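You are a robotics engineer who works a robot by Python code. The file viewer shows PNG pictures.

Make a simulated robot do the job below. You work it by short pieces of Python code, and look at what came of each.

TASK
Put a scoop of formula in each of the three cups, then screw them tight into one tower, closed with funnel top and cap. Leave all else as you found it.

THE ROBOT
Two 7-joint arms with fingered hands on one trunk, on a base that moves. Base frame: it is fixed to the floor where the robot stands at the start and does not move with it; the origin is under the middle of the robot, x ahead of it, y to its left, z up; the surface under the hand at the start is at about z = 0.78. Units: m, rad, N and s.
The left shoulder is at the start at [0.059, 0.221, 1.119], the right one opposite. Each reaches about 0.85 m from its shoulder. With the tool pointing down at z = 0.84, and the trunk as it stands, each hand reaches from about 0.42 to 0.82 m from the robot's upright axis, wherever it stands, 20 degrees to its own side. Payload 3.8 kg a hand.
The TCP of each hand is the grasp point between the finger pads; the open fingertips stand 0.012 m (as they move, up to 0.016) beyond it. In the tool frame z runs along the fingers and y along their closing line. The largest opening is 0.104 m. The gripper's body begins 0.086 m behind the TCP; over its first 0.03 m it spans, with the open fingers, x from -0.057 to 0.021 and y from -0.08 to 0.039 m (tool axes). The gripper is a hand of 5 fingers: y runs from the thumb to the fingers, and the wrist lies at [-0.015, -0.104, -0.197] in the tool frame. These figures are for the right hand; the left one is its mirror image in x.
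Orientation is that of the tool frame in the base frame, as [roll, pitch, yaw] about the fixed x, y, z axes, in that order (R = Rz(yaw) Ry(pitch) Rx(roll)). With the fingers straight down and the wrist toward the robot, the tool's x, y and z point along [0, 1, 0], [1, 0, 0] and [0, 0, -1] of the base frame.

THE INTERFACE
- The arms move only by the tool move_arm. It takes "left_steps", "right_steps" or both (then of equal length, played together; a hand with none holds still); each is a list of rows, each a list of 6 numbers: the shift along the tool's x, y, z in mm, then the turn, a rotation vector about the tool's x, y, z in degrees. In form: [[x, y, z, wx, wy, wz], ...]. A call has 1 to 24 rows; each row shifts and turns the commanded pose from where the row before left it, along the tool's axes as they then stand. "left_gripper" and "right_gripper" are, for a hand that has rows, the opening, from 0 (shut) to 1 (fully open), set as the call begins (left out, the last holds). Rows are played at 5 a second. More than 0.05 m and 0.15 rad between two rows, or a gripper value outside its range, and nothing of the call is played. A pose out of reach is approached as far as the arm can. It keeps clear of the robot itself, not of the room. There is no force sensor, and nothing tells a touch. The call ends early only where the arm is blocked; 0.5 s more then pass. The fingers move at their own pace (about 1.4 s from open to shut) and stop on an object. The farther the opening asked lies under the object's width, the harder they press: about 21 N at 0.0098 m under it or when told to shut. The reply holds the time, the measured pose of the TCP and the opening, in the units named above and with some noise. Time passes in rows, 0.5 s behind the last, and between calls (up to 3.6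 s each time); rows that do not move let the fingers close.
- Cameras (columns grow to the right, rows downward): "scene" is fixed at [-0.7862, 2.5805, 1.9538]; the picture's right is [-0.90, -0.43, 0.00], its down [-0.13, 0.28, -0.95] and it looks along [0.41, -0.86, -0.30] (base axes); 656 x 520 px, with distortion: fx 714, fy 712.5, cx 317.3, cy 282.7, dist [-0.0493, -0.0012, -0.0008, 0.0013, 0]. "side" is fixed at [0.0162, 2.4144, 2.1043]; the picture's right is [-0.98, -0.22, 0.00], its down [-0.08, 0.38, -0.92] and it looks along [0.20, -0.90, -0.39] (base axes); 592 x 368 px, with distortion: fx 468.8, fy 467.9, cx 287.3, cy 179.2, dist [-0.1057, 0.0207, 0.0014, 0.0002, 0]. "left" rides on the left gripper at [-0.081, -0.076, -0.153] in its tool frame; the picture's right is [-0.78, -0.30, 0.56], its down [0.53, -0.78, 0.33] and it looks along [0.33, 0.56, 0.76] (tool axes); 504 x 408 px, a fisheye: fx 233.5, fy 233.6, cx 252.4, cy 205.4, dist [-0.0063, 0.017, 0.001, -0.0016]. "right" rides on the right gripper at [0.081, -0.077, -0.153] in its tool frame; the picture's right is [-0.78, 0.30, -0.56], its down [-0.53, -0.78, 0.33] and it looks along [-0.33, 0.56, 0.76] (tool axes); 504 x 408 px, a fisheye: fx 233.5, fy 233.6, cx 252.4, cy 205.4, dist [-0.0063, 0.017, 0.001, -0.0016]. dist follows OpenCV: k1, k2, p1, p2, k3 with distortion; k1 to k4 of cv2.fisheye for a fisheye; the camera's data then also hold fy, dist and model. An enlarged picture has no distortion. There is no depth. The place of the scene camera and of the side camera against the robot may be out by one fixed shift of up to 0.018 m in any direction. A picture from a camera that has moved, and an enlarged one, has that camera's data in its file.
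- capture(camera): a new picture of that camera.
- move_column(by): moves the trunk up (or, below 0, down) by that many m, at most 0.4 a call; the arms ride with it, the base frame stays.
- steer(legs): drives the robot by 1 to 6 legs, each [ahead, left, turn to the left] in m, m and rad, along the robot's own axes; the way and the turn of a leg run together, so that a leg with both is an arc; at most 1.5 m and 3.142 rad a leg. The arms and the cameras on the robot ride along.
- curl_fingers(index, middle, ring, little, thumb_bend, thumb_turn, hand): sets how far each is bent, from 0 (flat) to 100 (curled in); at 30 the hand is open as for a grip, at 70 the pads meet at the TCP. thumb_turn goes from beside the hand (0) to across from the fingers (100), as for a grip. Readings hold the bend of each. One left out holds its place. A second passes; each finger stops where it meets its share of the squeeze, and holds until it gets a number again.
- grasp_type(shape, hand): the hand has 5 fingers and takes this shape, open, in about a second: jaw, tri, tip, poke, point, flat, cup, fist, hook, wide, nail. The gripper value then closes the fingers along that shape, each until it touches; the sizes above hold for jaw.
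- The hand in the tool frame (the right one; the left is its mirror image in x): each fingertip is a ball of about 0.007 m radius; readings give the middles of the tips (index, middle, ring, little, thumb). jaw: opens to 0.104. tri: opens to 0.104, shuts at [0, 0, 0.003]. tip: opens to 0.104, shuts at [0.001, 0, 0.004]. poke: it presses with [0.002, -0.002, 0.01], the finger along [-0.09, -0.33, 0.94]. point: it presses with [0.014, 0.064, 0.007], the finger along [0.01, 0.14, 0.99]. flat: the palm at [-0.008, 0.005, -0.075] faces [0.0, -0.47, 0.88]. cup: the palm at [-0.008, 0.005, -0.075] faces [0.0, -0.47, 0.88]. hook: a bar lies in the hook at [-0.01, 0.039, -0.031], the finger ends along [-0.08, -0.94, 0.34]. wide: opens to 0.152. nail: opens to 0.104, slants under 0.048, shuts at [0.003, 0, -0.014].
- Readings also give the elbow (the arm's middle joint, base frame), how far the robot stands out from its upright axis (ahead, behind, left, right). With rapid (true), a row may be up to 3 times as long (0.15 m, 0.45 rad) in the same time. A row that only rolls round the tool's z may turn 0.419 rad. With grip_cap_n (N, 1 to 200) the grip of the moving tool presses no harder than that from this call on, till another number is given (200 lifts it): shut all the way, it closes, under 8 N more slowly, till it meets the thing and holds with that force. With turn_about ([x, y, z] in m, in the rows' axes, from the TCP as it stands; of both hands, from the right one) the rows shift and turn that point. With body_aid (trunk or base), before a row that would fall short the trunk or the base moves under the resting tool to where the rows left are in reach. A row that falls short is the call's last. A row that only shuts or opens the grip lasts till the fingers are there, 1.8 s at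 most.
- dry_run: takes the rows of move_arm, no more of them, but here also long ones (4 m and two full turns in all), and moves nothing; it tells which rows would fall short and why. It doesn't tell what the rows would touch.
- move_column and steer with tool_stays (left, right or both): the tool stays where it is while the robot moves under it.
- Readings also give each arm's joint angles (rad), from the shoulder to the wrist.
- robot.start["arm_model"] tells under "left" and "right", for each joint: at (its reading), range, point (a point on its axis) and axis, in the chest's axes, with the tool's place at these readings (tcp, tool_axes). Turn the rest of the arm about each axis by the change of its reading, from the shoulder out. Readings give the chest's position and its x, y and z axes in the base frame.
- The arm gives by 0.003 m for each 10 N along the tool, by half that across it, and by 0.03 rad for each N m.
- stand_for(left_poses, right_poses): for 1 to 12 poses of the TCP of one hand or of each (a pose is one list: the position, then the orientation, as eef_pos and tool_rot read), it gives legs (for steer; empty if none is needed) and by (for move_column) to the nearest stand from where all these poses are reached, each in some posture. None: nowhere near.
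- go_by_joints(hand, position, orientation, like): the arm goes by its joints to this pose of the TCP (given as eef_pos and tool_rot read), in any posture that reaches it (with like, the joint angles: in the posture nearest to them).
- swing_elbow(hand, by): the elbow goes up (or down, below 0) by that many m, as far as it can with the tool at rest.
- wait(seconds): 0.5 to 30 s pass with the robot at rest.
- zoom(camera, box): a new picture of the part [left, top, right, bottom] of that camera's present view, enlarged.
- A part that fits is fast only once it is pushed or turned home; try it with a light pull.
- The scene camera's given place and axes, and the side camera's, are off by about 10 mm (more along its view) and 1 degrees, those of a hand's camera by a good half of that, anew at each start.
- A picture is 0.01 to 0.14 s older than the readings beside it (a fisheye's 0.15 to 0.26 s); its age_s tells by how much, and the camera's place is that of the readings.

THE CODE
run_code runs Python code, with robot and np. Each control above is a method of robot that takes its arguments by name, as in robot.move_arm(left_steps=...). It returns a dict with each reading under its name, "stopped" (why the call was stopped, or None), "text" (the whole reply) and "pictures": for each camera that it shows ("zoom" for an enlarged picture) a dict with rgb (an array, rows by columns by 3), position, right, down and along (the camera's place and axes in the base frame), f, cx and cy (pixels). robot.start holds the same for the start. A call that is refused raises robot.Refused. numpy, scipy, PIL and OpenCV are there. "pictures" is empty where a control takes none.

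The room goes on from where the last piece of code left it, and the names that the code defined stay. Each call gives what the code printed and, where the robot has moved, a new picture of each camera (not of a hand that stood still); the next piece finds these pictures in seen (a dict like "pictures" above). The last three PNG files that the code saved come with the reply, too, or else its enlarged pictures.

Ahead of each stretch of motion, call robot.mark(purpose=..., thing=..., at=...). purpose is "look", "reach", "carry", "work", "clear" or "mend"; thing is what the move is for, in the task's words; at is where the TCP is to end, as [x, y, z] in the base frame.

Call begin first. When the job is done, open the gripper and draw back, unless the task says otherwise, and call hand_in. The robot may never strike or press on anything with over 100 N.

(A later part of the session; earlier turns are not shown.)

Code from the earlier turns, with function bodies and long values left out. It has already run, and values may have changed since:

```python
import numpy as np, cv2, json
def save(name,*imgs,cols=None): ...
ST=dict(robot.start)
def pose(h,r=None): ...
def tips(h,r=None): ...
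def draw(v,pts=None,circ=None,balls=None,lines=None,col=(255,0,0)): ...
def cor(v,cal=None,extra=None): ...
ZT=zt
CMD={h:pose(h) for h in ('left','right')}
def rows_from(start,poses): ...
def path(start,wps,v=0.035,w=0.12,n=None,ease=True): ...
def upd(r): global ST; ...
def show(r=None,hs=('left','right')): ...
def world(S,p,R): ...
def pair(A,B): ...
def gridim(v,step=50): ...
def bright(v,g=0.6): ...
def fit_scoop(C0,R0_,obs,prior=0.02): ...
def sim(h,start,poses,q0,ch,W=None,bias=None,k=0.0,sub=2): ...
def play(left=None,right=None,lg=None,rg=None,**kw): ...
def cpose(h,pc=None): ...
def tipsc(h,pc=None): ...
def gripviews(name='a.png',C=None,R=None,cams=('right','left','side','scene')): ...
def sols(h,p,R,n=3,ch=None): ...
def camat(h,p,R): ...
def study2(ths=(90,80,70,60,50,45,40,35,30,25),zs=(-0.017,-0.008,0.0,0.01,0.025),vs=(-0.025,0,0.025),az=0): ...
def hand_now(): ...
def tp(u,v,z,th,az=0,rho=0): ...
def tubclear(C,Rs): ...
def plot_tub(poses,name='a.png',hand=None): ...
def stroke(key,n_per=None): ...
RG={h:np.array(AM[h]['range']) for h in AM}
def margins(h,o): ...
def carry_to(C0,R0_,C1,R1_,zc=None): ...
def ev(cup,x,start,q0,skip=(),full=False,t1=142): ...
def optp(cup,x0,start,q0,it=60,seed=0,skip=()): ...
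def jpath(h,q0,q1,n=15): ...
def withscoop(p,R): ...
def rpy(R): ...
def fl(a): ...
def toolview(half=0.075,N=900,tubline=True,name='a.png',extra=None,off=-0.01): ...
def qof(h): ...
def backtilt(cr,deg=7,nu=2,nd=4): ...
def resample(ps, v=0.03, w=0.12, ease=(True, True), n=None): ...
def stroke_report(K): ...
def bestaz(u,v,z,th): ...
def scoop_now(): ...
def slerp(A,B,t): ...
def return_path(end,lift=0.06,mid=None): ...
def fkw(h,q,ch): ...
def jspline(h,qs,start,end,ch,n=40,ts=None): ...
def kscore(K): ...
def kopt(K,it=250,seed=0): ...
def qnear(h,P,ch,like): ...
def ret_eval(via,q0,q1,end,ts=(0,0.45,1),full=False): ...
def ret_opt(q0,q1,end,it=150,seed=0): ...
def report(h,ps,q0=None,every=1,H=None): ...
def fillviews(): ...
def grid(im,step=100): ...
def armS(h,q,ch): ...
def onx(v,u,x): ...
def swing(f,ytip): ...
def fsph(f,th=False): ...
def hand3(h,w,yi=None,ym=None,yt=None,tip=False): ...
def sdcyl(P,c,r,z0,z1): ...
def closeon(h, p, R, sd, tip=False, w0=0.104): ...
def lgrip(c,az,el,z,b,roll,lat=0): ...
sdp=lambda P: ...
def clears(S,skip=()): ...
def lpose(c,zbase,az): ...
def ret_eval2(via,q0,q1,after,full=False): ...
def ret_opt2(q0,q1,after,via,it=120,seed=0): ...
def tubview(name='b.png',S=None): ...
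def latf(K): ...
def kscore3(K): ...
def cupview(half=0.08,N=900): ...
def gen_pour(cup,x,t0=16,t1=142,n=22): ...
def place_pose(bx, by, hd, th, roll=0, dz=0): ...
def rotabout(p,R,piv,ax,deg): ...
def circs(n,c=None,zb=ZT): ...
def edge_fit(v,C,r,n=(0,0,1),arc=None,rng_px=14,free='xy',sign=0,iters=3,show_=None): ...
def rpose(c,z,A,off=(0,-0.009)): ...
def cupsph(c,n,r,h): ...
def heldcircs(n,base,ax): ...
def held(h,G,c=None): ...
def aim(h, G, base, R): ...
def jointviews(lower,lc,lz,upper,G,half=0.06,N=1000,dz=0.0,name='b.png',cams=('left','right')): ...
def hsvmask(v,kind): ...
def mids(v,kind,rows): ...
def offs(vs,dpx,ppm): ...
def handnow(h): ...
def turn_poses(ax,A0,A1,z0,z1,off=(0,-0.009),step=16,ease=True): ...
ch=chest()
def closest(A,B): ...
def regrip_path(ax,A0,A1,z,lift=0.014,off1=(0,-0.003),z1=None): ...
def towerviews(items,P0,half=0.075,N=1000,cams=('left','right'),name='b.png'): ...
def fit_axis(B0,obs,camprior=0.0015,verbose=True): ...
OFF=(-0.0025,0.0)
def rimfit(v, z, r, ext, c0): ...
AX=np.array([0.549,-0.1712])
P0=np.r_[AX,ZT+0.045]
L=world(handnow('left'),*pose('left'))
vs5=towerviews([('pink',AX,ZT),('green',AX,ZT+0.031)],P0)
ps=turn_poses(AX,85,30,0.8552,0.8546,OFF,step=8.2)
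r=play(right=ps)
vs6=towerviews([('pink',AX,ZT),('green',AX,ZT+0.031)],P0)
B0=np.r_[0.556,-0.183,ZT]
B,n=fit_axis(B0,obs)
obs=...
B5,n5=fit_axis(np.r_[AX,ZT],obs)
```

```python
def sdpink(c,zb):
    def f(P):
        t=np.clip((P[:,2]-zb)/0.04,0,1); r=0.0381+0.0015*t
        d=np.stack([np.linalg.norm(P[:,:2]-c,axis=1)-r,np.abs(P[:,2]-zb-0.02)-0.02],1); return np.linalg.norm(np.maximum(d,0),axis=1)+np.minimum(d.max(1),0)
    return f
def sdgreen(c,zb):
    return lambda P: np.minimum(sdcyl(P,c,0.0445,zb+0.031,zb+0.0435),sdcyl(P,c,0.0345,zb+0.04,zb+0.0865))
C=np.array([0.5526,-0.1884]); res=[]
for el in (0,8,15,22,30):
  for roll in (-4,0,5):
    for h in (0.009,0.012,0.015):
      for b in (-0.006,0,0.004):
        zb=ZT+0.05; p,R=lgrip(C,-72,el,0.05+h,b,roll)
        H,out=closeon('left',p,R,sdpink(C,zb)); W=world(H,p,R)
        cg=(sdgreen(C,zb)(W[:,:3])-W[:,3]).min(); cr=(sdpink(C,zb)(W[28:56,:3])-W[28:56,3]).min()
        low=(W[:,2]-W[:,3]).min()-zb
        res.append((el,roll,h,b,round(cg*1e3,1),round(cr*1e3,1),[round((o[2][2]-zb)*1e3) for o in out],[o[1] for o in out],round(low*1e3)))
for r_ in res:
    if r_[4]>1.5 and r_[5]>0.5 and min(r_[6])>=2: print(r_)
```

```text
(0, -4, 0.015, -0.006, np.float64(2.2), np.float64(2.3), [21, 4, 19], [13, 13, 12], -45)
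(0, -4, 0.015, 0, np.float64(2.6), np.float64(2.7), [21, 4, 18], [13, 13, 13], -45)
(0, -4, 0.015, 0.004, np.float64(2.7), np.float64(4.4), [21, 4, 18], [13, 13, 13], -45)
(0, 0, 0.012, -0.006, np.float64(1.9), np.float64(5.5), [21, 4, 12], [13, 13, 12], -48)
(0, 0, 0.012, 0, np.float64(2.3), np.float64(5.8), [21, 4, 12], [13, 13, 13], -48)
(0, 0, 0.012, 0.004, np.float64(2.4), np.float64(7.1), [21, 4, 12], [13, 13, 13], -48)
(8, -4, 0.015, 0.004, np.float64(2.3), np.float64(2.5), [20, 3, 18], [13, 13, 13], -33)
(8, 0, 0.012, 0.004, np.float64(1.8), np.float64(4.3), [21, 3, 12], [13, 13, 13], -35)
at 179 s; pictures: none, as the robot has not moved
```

```python
res=[]
RH=[world(handnow('right'),*rpose(C,0.8565,A,OFF)) for A in (30,15,0,-15,-30)]
for el in (30,34,38,42,46):
  for roll in (0,4,8,12):
    for h in (0.012,0.014,0.016,0.018,0.020,0.022):
      for b in (0.001,0.005):
        p,R=lgrip(C,-72,el,h,b,roll)
        H,out=closeon('left',p,R,sdpink(C,ZT)); W=world(H,p,R)
        dg=(sdgreen(C,ZT)(W[:,:3])-W[:,3]); cr=(sdpink(C,ZT)(W[28:56,:3])-W[28:56,3]).min()
        low=(W[:,2]-W[:,3]).min()-ZT
        if low>0.0005: res.append((el,roll,h,b,'ix',round(dg[:14].min()*1e3,1),'mid',round(dg[14:28].min()*1e3,1),'th',round(dg[56:70].min()*1e3,1),'rest',round(min(dg[28:56].min(),dg[70:].min())*1e3,1),'ring',round(cr*1e3,1),[round((o[2][2]-ZT)*1e3) for o in out],'low',round(low*1e3,1),'R',round(min(pair(W,X) for X in RH)*1e3)))
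res=[tuple(float(x) if isinstance(x,np.floating) else x for x in r_) for r_ in res]
for r_ in sorted(res,key=lambda a:-min(a[5],a[9]))[:25]: print(r_)
W=world(handnow('left'),*pose('left')); print('now low',(W[:,2]-W[:,3]).min()-ZT,(W[:,2]-W[:,3]).argmin())
print(RG['left'])
```

```text
(38, 0, 0.018, 0.005, 'ix', -3.4, 'mid', 11.1, 'th', -1.5, 'rest', 3.6, 'ring', 5.6, [23, 9, 17], 'low', 1.2, 'R', 4)
(42, 0, 0.018, 0.005, 'ix', -3.5, 'mid', 10.6, 'th', -2.0, 'rest', 1.2, 'ring', 5.1, [22, 9, 17], 'low', 2.2, 'R', -6)
(46, 0, 0.018, 0.005, 'ix', -3.6, 'mid', 10.0, 'th', -2.5, 'rest', -0.6, 'ring', 4.4, [21, 9, 17], 'low', 2.4, 'R', -14)
(46, 0, 0.02, 0.005, 'ix', -3.6, 'mid', 8.4, 'th', -3.0, 'rest', -0.9, 'ring', 4.3, [23, 11, 19], 'low', 4.4, 'R', -15)
(46, 4, 0.014, 0.005, 'ix', -3.6, 'mid', 11.0, 'th', 0.1, 'rest', 1.1, 'ring', 4.4, [20, 8, 11], 'low', 0.5, 'R', -3)
(42, 4, 0.014, 0.005, 'ix', -3.7, 'mid', 11.5, 'th', 0.9, 'rest', 3.8, 'ring', 5.1, [21, 8, 11], 'low', 0.5, 'R', 5)
(42, 0, 0.02, 0.005, 'ix', -3.8, 'mid', 9.0, 'th', -2.7, 'rest', 0.4, 'ring', 5.0, [24, 11, 19], 'low', 4.2, 'R', -7)
(38, 0, 0.02, 0.005, 'ix', -4.0, 'mid', 9.7, 'th', -2.3, 'rest', 2.3, 'ring', 5.5, [25, 11, 19], 'low', 3.2, 'R', 3)
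(42, 4, 0.016, 0.005, 'ix', -4.0, 'mid', 9.8, 'th', 0.2, 'rest', 2.4, 'ring', 5.1, [23, 10, 13], 'low', 2.5, 'R', 4)
(38, 0, 0.018, 0.001, 'ix', -4.1, 'mid', 10.8, 'th', -2.4, 'rest', 1.1, 'ring', 1.6, [23, 9, 17], 'low', 1.2, 'R', 1)
(42, 0, 0.018, 0.001, 'ix', -4.1, 'mid', 10.2, 'th', -2.9, 'rest', -1.9, 'ring', 1.1, [22, 9, 17], 'low', 2.2, 'R', -8)
(42, 0, 0.02, 0.001, 'ix', -4.1, 'mid', 8.6, 'th', -3.7, 'rest', -3.2, 'ring', 1.1, [24, 11, 19], 'low', 4.2, 'R', -9)
(46, 0, 0.018, 0.001, 'ix', -4.1, 'mid', 9.6, 'th', -3.4, 'rest', -4.5, 'ring', 0.4, [21, 9, 17], 'low', 2.4, 'R', -15)
(46, 0, 0.02, 0.001, 'ix', -4.1, 'mid', 8.0, 'th', -3.9, 'rest', -4.8, 'ring', 0.4, [23, 11, 19], 'low', 4.4, 'R', -16)
(46, 4, 0.016, 0.005, 'ix', -4.1, 'mid', 9.4, 'th', -0.4, 'rest', 0.0, 'ring', 4.3, [22, 10, 13], 'low', 2.5, 'R', -4)
(46, 4, 0.018, 0.005, 'ix', -4.1, 'mid', 7.8, 'th', -1.0, 'rest', -0.6, 'ring', 4.3, [24, 12, 15], 'low', 4.5, 'R', -6)
(38, 0, 0.02, 0.001, 'ix', -4.2, 'mid', 9.1, 'th', -3.3, 'rest', -0.6, 'ring', 1.5, [25, 11, 19], 'low', 3.2, 'R', 0)
(46, 4, 0.014, 0.001, 'ix', -4.2, 'mid', 9.7, 'th', -0.9, 'rest', -1.7, 'ring', 0.5, [20, 8, 11], 'low', 0.5, 'R', -5)
(42, 4, 0.018, 0.005, 'ix', -4.3, 'mid', 8.3, 'th', -0.4, 'rest', 1.3, 'ring', 5.0, [25, 12, 15], 'low', 4.5, 'R', 2)
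(42, 4, 0.014, 0.001, 'ix', -4.4, 'mid', 10.3, 'th', -0.1, 'rest', 1.5, 'ring', 1.2, [20, 8, 11], 'low', 0.5, 'R', 3)
(42, 4, 0.016, 0.001, 'ix', -4.5, 'mid', 9.4, 'th', -0.9, 'rest', -0.3, 'ring', 1.1, [22, 10, 13], 'low', 2.5, 'R', 2)
(42, 4, 0.018, 0.001, 'ix', -4.5, 'mid', 8.0, 'th', -1.3, 'rest', -1.9, 'ring', 1.1, [24, 12, 15], 'low', 4.6, 'R', 0)
(38, 4, 0.018, 0.001, 'ix', -4.7, 'mid', 8.4, 'th', -0.8, 'rest', 1.1, 'ring', 1.6, [25, 12, 15], 'low', 2.3, 'R', 4)
(38, 4, 0.018, 0.005, 'ix', -4.7, 'mid', 8.7, 'th', 0.3, 'rest', 3.6, 'ring', 5.5, [25, 12, 15], 'low', 2.3, 'R', 7)
(38, 4, 0.02, 0.005, 'ix', -4.7, 'mid', 7.2, 'th', -1.0, 'rest', 2.4, 'ring', 5.4, [27, 14, 17], 'low', 4.3, 'R', 6)
now low 0.0028325815672918253 48
[[-1.1519  2.9671]
 [-0.4014  2.5656]
 [-2.5656  2.5656]
 [ 0.0349  2.5133]
 [-2.8623  2.8623]
 [-2.0071  2.0071]
 [-3.002   3.002 ]]
at 179 s; pictures: none, as the robot has not moved
```

```python
def sdboth(c,zb): 
    a,b=sdpink(c,zb),sdgreen(c,zb); return lambda P: np.minimum(a(P),b(P))
for az,el,roll,h,b in [(-72,33,7,0.022,0.003),(-72,32,10,0.0215,0.003),(-72,33,10,0.021,0.002),(-66,33,10,0.021,0.002),(-72,30,10,0.0225,0.002)]:
    p,R=lgrip(C,az,el,h,b,roll); H,out=closeon('left',p,R,sdboth(C,ZT)); W=world(H,p,R); dg=sdgreen(C,ZT)(W[:,:3])-W[:,3]
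    o=sim('left',None,path(CMD['left'],[(p,R)]),qof('left'),ch)
    print((az,el,roll,h,b),[(round(x[0]*1e3,1),x[1],round((x[2][2]-ZT)*1e3)) for x in out],'mid,th,rest to green',np.round([dg[14:28].min()*1e3,dg[56:70].min()*1e3,min(dg[28:56].min(),dg[70:].min())*1e3],1),'ring',round(((sdpink(C,ZT)(W[28:56,:3])-W[28:56,3]).min())*1e3,1),clears(W),'R',[round(pair(W,X)*1e3) for X in RH],np.round(o[-1,:7],2),round(margins('left',o).min(),2),'arm',clears(armS('left',o[-1,:7],ch)))
print(CMD['left'][0], lgrip(C,-72,33,0.021,0.002,10)[0])
```

```text
(-72, 33, 7, 0.022, 0.003) [(52.0, 13, 34), (45.0, 13, 18), (-46.0, 13, 17)] mid,th,rest to green [ 4.3 -0.1  2.5] ring 3.6 [('table', 2), ('purple', 23), ('cap', 39)] R [7, 9, 14, 19, 16] [ 0.15  0.7  -0.87  1.8  -0.59 -0.31  2.32] 0.64 arm [('purple', 45), ('table', 64), ('cap', 107)]
(-72, 32, 10, 0.0215, 0.003) [(53.0, 12, 39), (45.0, 13, 19), (-46.0, 13, 14)] mid,th,rest to green [2.8 1.9 3.2] ring 3.7 [('table', 1), ('purple', 18), ('cap', 38)] R [5, 8, 12, 18, 19] [ 0.1   0.66 -0.81  1.77 -0.69 -0.23  2.33] 0.64 arm [('purple', 37), ('table', 56), ('cap', 106)]
(-72, 33, 10, 0.021, 0.002) [(53.0, 12, 39), (45.0, 13, 19), (-46.0, 13, 14)] mid,th,rest to green [3.2 1.5 2.4] ring 2.7 [('table', 2), ('purple', 20), ('cap', 38)] R [4, 7, 12, 18, 17] [ 0.12  0.68 -0.84  1.77 -0.66 -0.26  2.32] 0.64 arm [('purple', 40), ('table', 59), ('cap', 105)]
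(-66, 33, 10, 0.021, 0.002) [(53.0, 12, 39), (45.0, 13, 19), (-46.0, 13, 14)] mid,th,rest to green [3.2 1.5 2.4] ring 2.7 [('table', 2), ('purple', 20), ('cap', 38)] R [5, 8, 14, 19, 16] [ 0.05  0.61 -0.79  1.8  -0.73 -0.36  2.33] 0.64 arm [('purple', 41), ('table', 59), ('cap', 97)]
(-72, 30, 10, 0.0225, 0.002) [(53.0, 12, 41), (45.0, 13, 20), (-46.5, 13, 15)] mid,th,rest to green [1.9 1.8 3.2] ring 2.7 [('table', 0), ('purple', 14), ('cap', 38)] R [6, 7, 12, 18, 19] [ 0.05  0.62 -0.74  1.75 -0.75 -0.17  2.36] 0.64 arm [('purple', 32), ('table', 51), ('cap', 104)]
[ 0.5273 -0.1548  0.8022] [ 0.552  -0.1865  0.801 ]
at 179 s; pictures: none, as the robot has not moved
```

```python
robot.mark(purpose='mend',thing='pink cup, which rolled out of the left hand: stand it upright and hold it across its full width',at=[0.552,-0.186,0.801])
r=robot.grasp_type(shape='tri',hand='left'); upd(r); show(r); print(r['left_fingertips'],r['right_fingertips'])
P0=np.r_[0.5526,-0.1884,ZT+0.045]
vs7=towerviews([('pink',C,ZT),('green',C,ZT+0.031)],P0)
```

```text
t 180.2 stopped None chest [0.0967, -0.2104, 1.2318]
left [ 0.526  -0.1569  0.8027] err mm [-1.3 -2.1  0.5] deg [0.1 0.  0.3] w 0.0527 bend [27.0, 36.0, 95.0, 96.0, 37.0, 100.0] q [0.003, 0.771, -0.771, 1.885, -0.663, -0.279, 2.365] elbow [0.155, 0.1984, 1.001]
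right [ 0.5488 -0.1715  0.858 ] err mm [ 1.  -2.5  3.4] deg [-0.1 -0.  -0.1] w 0.0629 bend [47.0, 47.0, 100.0, 100.0, 45.0, 99.0] q [1.386, 0.463, -1.817, 1.841, 0.63, -0.965, 1.185] elbow [0.3952, -0.5394, 1.1549]
[[-0.0076, 0.0625, 0.0004], [0.016, 0.0481, 0.0097], [0.0253, -0.0065, -0.0556], [0.0358, -0.0084, -0.0625], [-0.0008, -0.0221, 0.006]] [[0.0082, 0.0364, 0.0046], [-0.0095, 0.0382, 0.004], [-0.0253, -0.0044, -0.064], [-0.0369, -0.0062, -0.0698], [0.0022, -0.0404, 0.0037]]
at 181 s; pictures: scene, left, side, b.png
```

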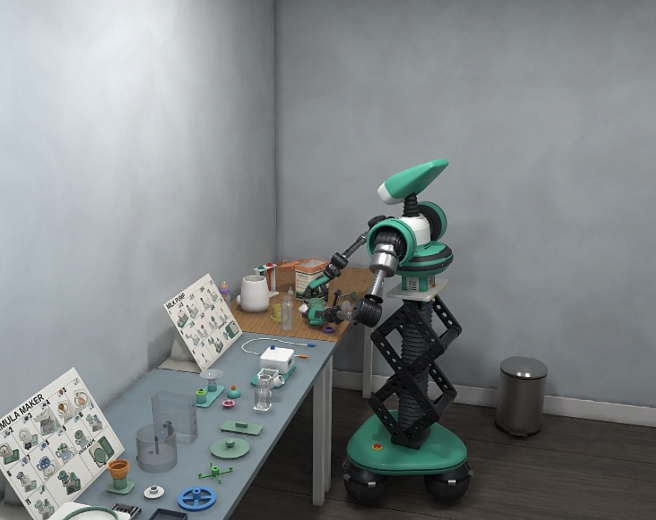

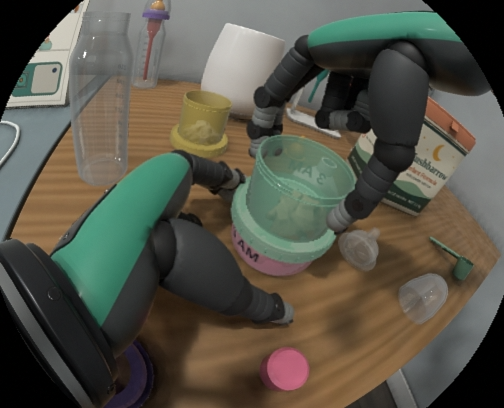

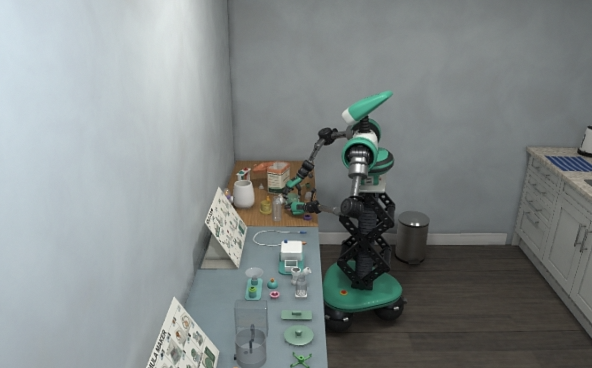

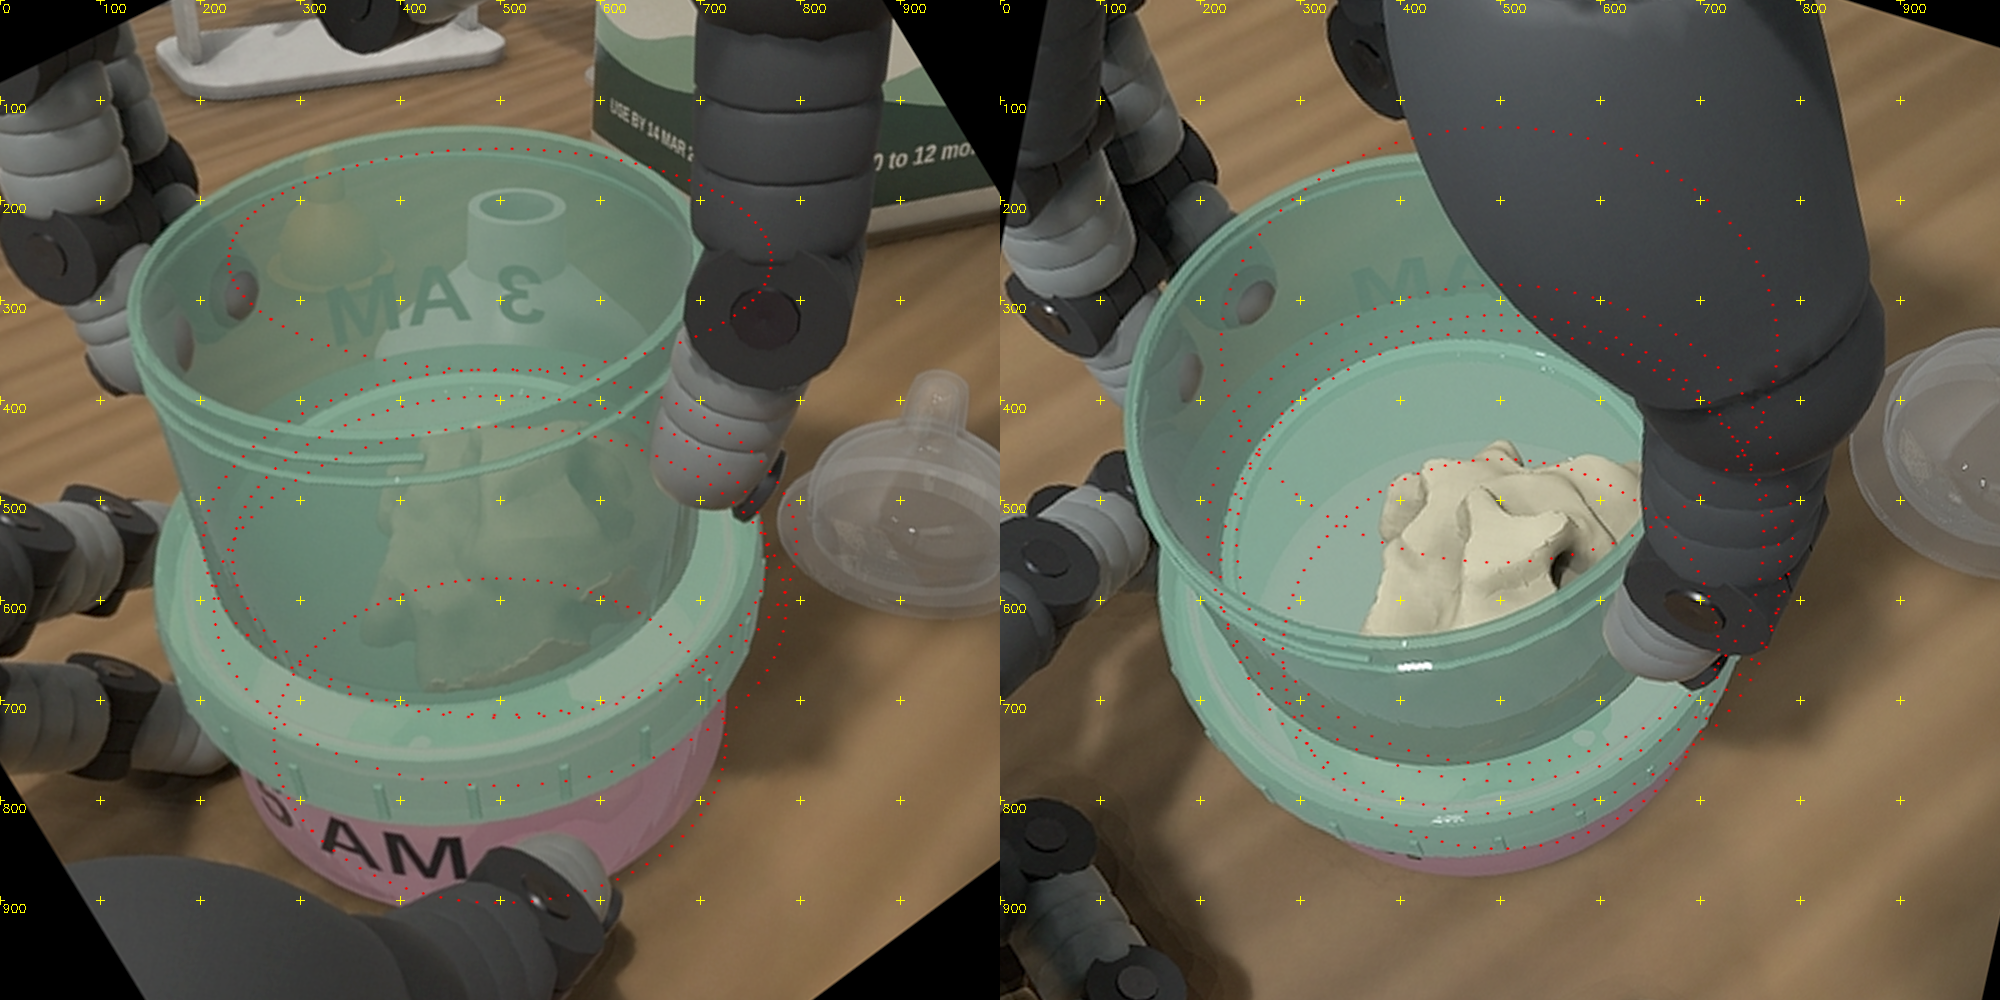

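```python
vs7=towerviews([],P0)
```

```text
at 182 s; pictures: b.png
```

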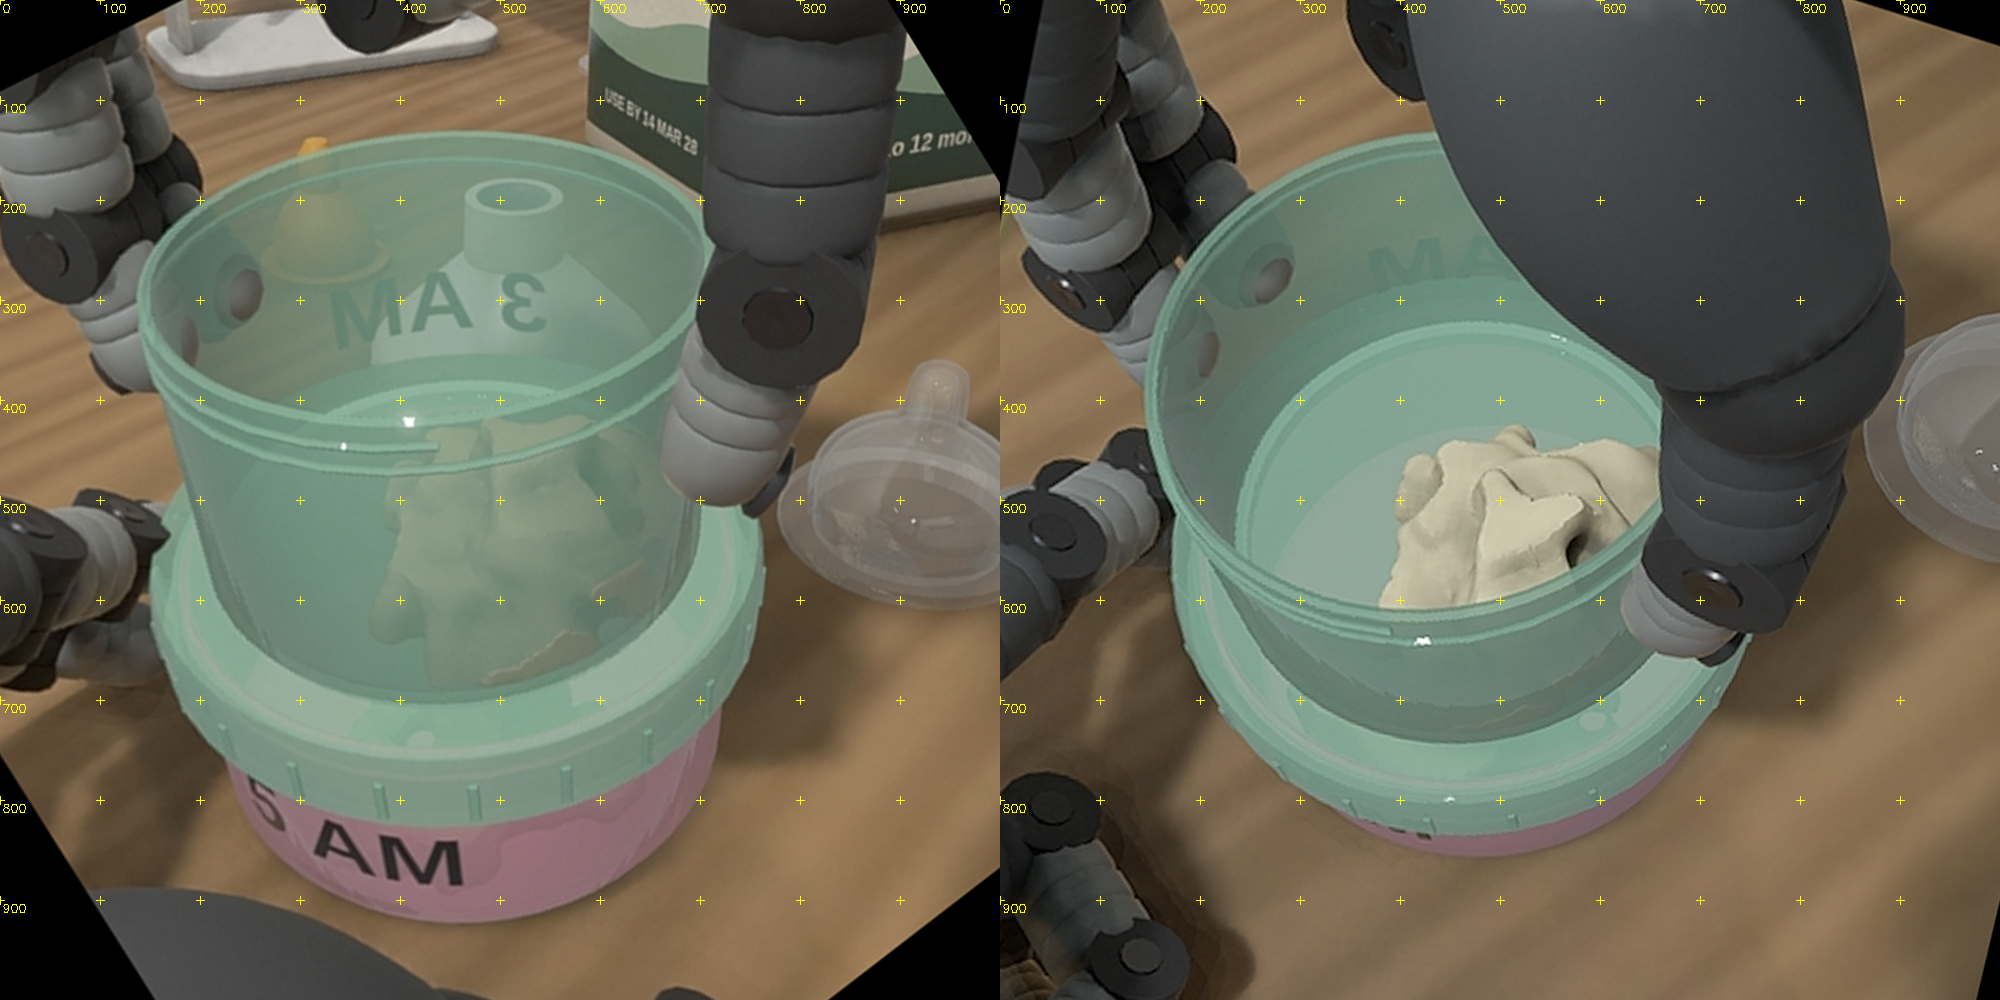

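```python
obs=[(vs7[0],0.0865,0.0356,[139,None,130,424]),(vs7[0],0.043,0.044,[150,765,None,None]),(vs7[0],0.031,0.044,[None,None,None,826]),(vs7[0],0,0.0381,[None,None,None,923]),
     (vs7[1],0.0865,0.0356,[145,None,None,613]),(vs7[1],0.043,0.044,[171,None,None,None]),(vs7[1],0.031,0.044,[None,None,None,837]),(vs7[1],0,0.0381,[None,None,None,857])]
B,n=fit_axis(B0,obs); rim=B+0.0865*n; print('rim',rim)
print(cpose('right')[0],cpose('left')[0])
pr,Rr=cpose('right'); print('rim in tool',np.round(Rr.T@(rim-pr)*1e3,1))
```

```text
res [-0.5  1.3 -0.9  0.1  0.6 -0.5  0.3 -0.1  1.1 -0.2 -0.3 -0.7] cam [ 0.1  1.4 -1.  -0.1 -1.4  1. ]
base [ 0.5511 -0.1844  0.7842] lean deg [-1.2  5. ]
rim [ 0.5492 -0.1769  0.8704]
[ 0.5482 -0.1748  0.8591] [ 0.5275 -0.1554  0.8022]
rim in tool [ -2.3  -0.1 -11.3]
at 182 s; pictures: none, as the robot has not moved
```

```python
C=np.array([0.5512,-0.1844])
pr=path(CMD['right'],[rpose(C,0.8542,30,OFF)],n=4)
pl=path(CMD['left'],[lgrip(C,-72,33,0.0225,0.030,8,lat=0.002),lgrip(C,-72,33,0.0222,0.016,9.5,lat=0.0035),lgrip(C,-72,33,0.0215,0.003,10,lat=0.002)],n=8)
H=hand3('left',0.104); sb=sdboth(C,ZT)
for i,a in enumerate(pl):
    W=world(H,*a); print(np.round(a[0],4),round((sb(W[:,:3])-W[:,3]).min()*1e3,1),clears(W),round(pair(W,world(handnow('right'),*pr[min(i,3)]))*1e3))
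r=play(left=pl,right=pr); show(r); print(r['left_fingertips'],r['right_fingertips'])
P0=np.r_[C,ZT+0.04]; vs8=towerviews([('pink',C,ZT),('green',C,ZT+0.031)],P0,half=0.08)
```

```text
[ 0.5308 -0.1548  0.8023] 1.8 [('table', 2), ('cap', 13), ('purple', 17)] 12
[ 0.5371 -0.1549  0.8024] 6.1 [('table', 2), ('purple', 18), ('cap', 18)] 16
[ 0.5429 -0.1552  0.8025] 10.3 [('table', 3), ('purple', 20), ('cap', 23)] 21
[ 0.5465 -0.1583  0.8025] 11.2 [('table', 3), ('purple', 21), ('cap', 26)] 21
[ 0.549  -0.1661  0.8023] 9.3 [('table', 3), ('purple', 21), ('cap', 26)] 17
[ 0.5508 -0.1728  0.802 ] 8.3 [('table', 3), ('purple', 20), ('cap', 27)] 13
[ 0.5518 -0.1782  0.8017] 4.6 [('table', 3), ('purple', 20), ('cap', 27)] 9
[ 0.5522 -0.1809  0.8015] 2.8 [('table', 2), ('purple', 20), ('cap', 27)] 6
t 183.8 stopped None chest [0.0973, -0.2096, 1.2303]
left [ 0.5513 -0.1824  0.8014] err mm [-0.9 -1.5 -0.1] deg [-0.2  0.3  0.6] w 0.1032 bend [31.0, 30.0, 95.0, 96.0, 30.0, 97.0] q [0.108, 0.688, -0.822, 1.794, -0.641, -0.264, 2.304] elbow [0.1803, 0.1774, 0.9908]
right [ 0.5499 -0.1841  0.8553] err mm [-0.  -1.9  1.1] deg [ 0.2 -0.1 -0.2] w 0.0623 bend [46.0, 45.0, 100.0, 100.0, 46.0, 100.0] q [1.379, 0.501, -1.82, 1.859, 0.62, -0.944, 1.175] elbow [0.388, -0.5538, 1.1537]
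[[-0.0087, 0.0574, 0.0038], [0.0095, 0.0592, 0.0041], [0.0253, -0.0065, -0.0556], [0.0358, -0.0084, -0.0625], [-0.0007, -0.0599, 0.001]] [[0.0091, 0.0372, 0.0039], [-0.009, 0.0395, 0.0039], [-0.0253, -0.0044, -0.064], [-0.0369, -0.0062, -0.0698], [0.0003, -0.0394, 0.002]]
at 184 s; pictures: scene, right, left, side, b.png
```

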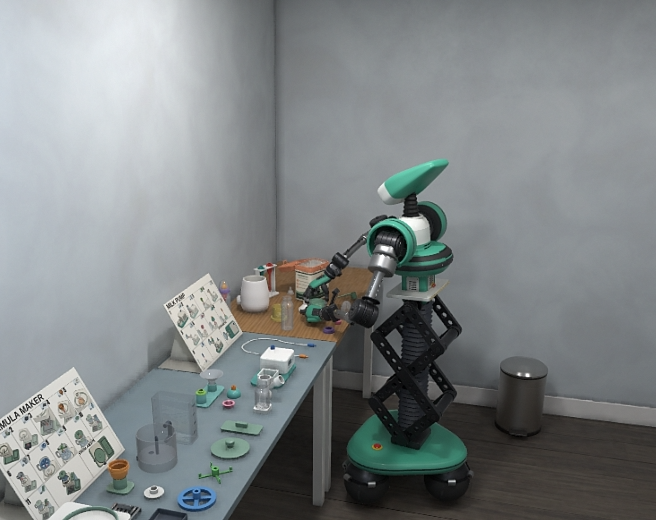

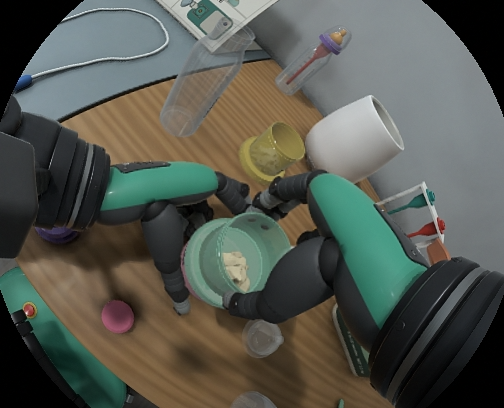

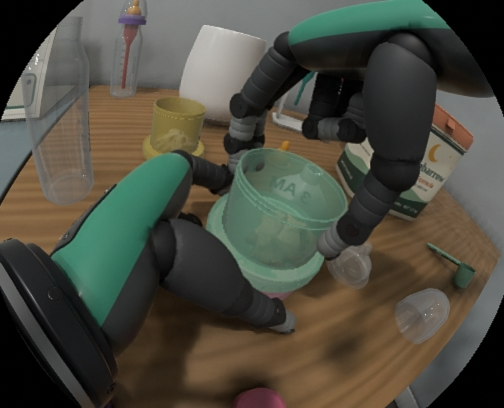

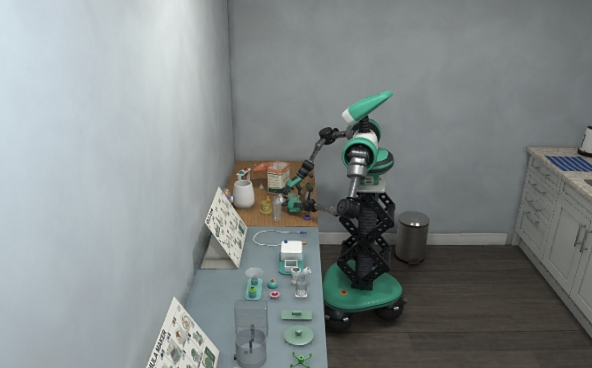

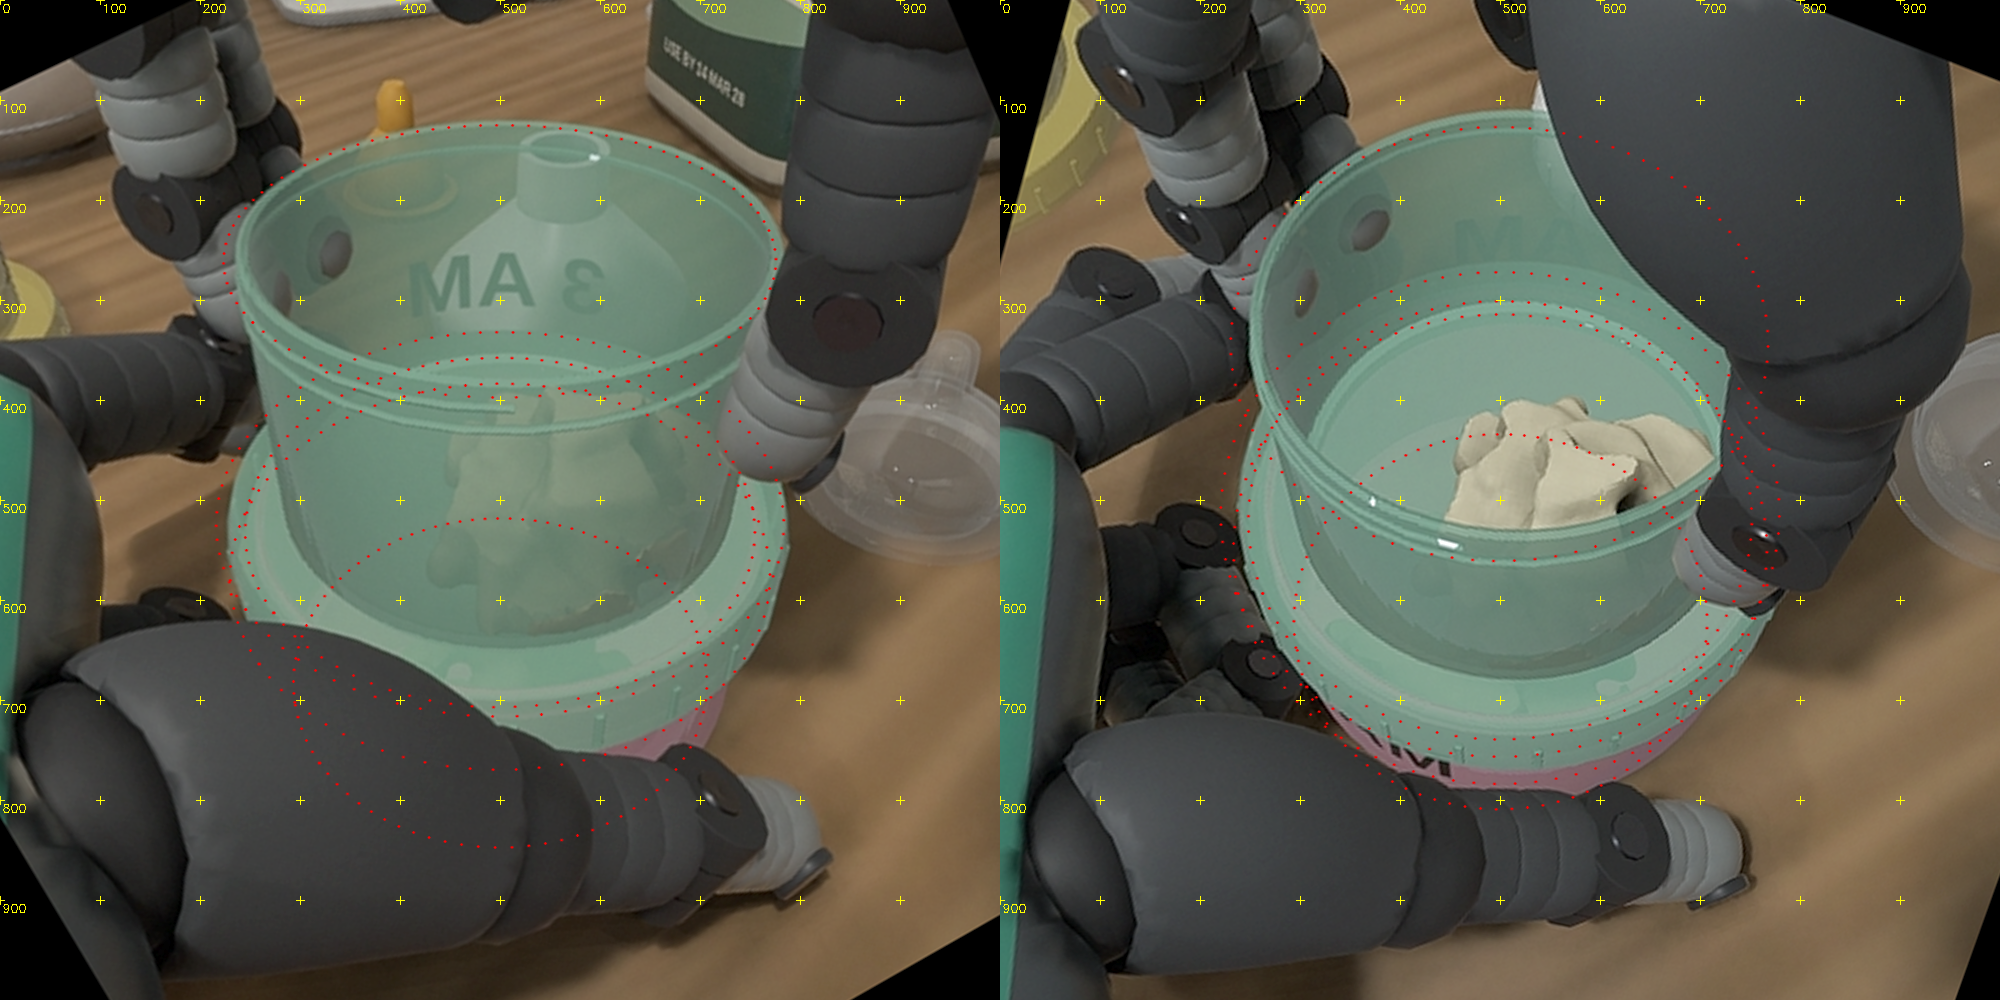

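```python
r=play(left=[CMD['left']],lg=0.63); show(r); print(r['left_fingertips'],r['right_fingertips'])
vs9=towerviews([('pink',C,ZT),('green',C,ZT+0.031)],P0,half=0.08)
```

```text
t 185.3 stopped None chest [0.0972, -0.2097, 1.2303]
left [ 0.5497 -0.1825  0.8018] err mm [-2.5 -1.6  0.3] deg [-0.4  0.5  0.1] w 0.0809 bend [37.0, 43.0, 99.0, 100.0, 39.0, 98.0] q [0.113, 0.691, -0.829, 1.791, -0.635, -0.257, 2.302] elbow [0.1789, 0.1785, 0.9887]
right [ 0.5494 -0.1841  0.8559] err mm [-0.6 -1.9  1.7] deg [-0.1 -0.1 -0.3] w 0.0626 bend [46.0, 45.0, 100.0, 100.0, 46.0, 100.0] q [1.379, 0.503, -1.82, 1.861, 0.618, -0.948, 1.175] elbow [0.3918, -0.5565, 1.152]
[[-0.0073, 0.0487, 0.0052], [0.0086, 0.0422, 0.0029], [0.0247, -0.0067, -0.062], [0.0364, -0.007, -0.0669], [-0.0005, -0.0458, 0.004]] [[0.0091, 0.0372, 0.0039], [-0.009, 0.0395, 0.0039], [-0.0253, -0.0044, -0.064], [-0.0369, -0.0062, -0.0698], [0.0003, -0.0394, 0.002]]
at 185 s; pictures: scene, left, side, b.png
```

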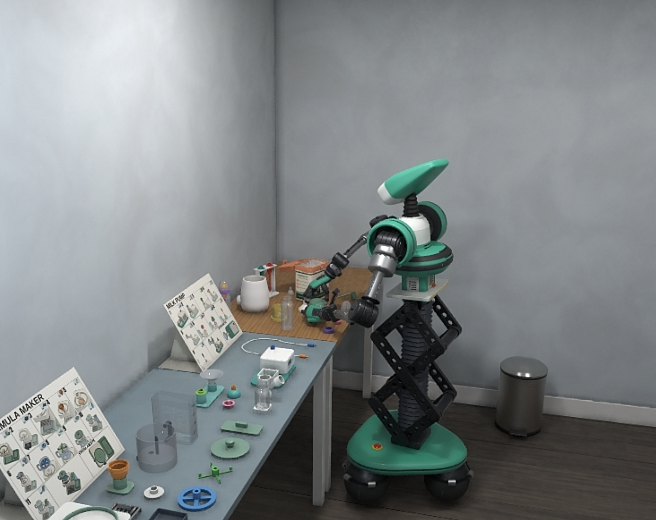

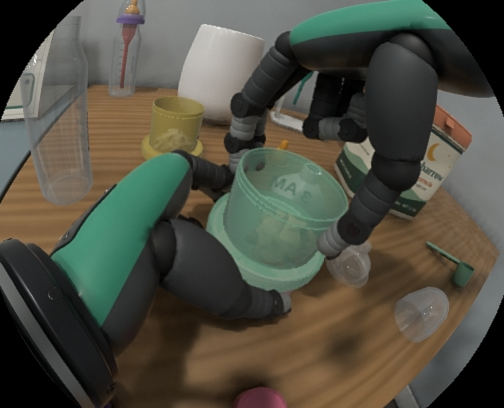

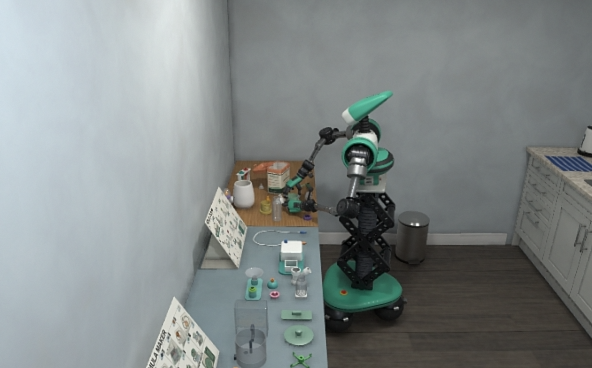

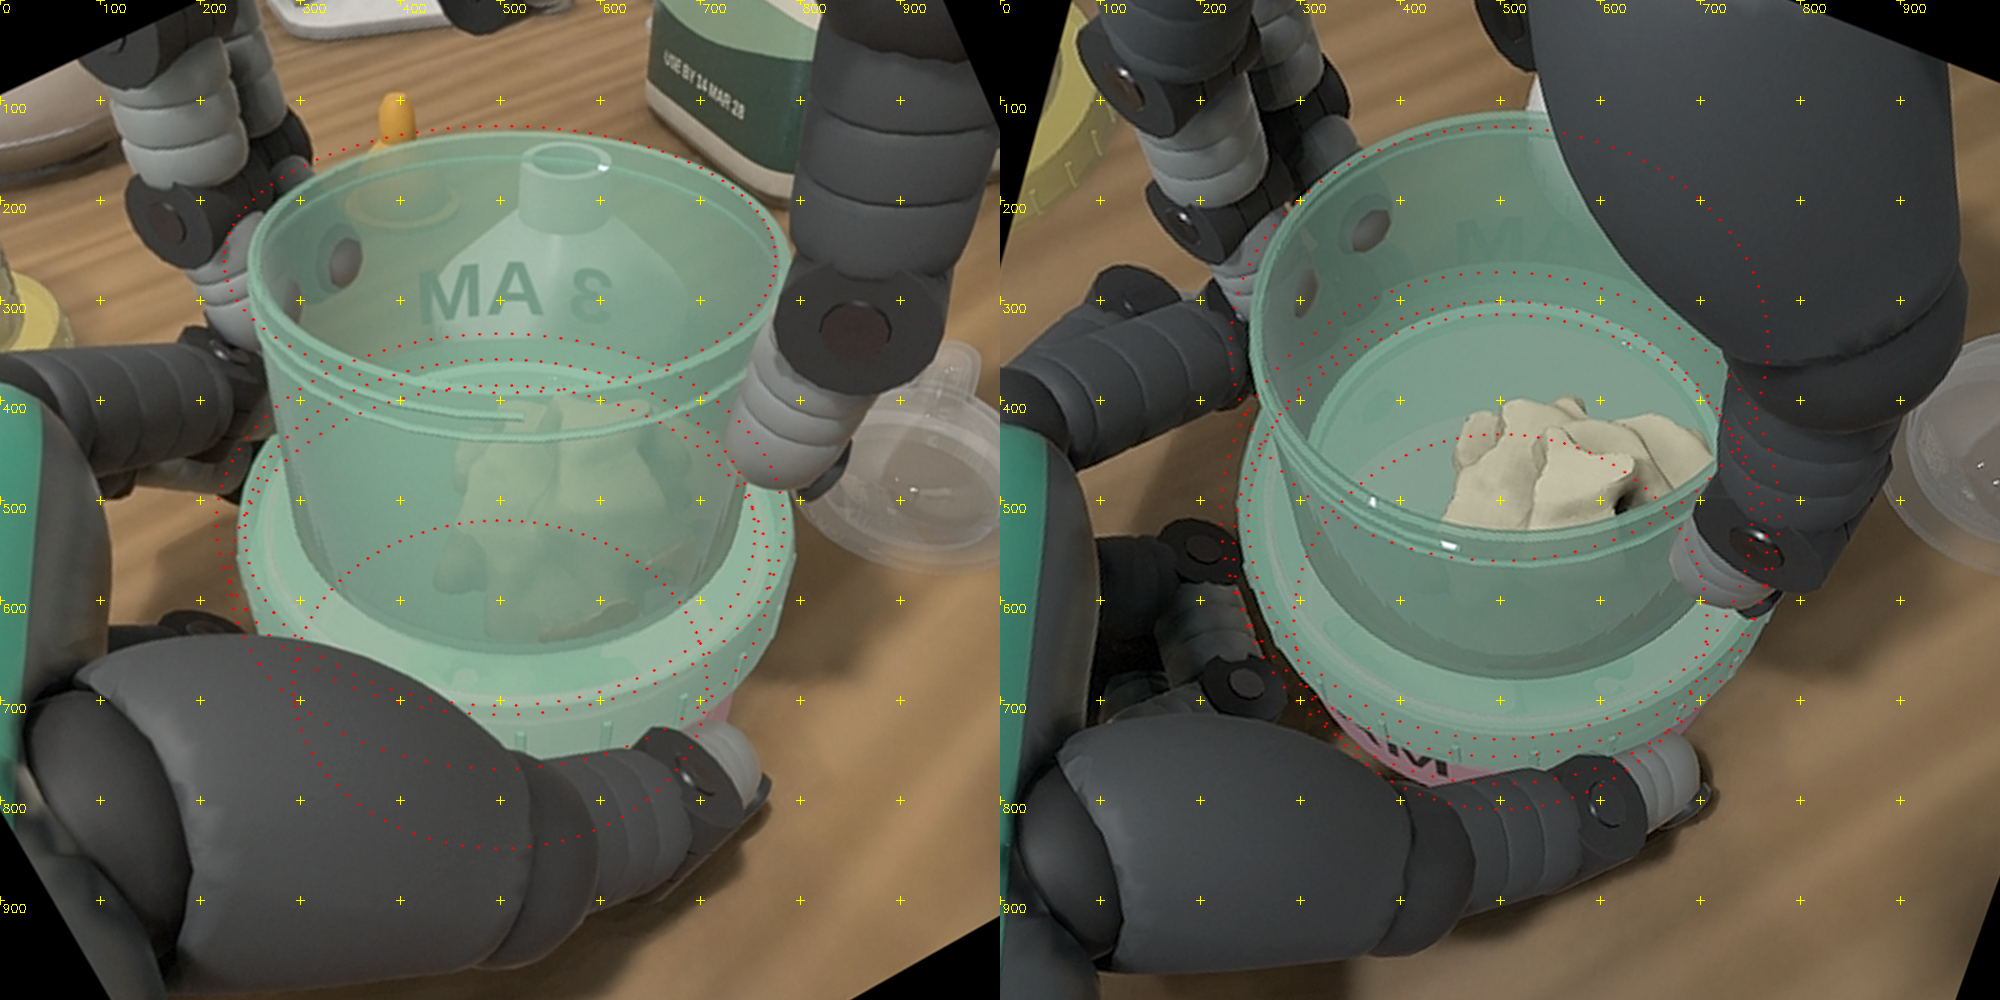

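```python
robot.mark(purpose='work',thing='tighten the green cup on the pink cup',at=[0.551,-0.1845,0.855])
ps=turn_poses(C,30,10,0.8542,0.8541,OFF,step=5)
r=play(right=ps); show(r); print(r['left_fingertips'],r['right_fingertips'])
vs10=towerviews([],P0,half=0.08)
```

```text
t 186.8 stopped None chest [0.0971, -0.2105, 1.2305]
left [ 0.5509 -0.1843  0.802 ] err mm [-1.3 -3.4  0.5] deg [-0.2  0.5 -1. ] w 0.081 bend [37.0, 42.0, 100.0, 100.0, 39.0, 99.0] q [0.136, 0.705, -0.85, 1.794, -0.614, -0.253, 2.293] elbow [0.1864, 0.1814, 0.9947]
right [ 0.5487 -0.1835  0.855 ] err mm [-2.1 -1.6  0.9] deg [ 0.1 -0.   1. ] w 0.062 bend [47.0, 45.0, 100.0, 100.0, 46.0, 100.0] q [1.323, 0.426, -1.773, 1.854, 0.532, -1.218, 1.484] elbow [0.3974, -0.5333, 1.1391]
[[-0.0105, 0.0505, 0.0052], [0.008, 0.0426, 0.0041], [0.0258, -0.0036, -0.066], [0.0371, -0.0043, -0.0717], [0.0015, -0.0442, 0.0035]] [[0.0102, 0.0374, 0.0039], [-0.0067, 0.0404, 0.0027], [-0.0253, -0.0044, -0.064], [-0.0369, -0.0062, -0.0698], [-0.0038, -0.0389, 0.003]]
at 187 s; pictures: scene, right, side, b.png
```

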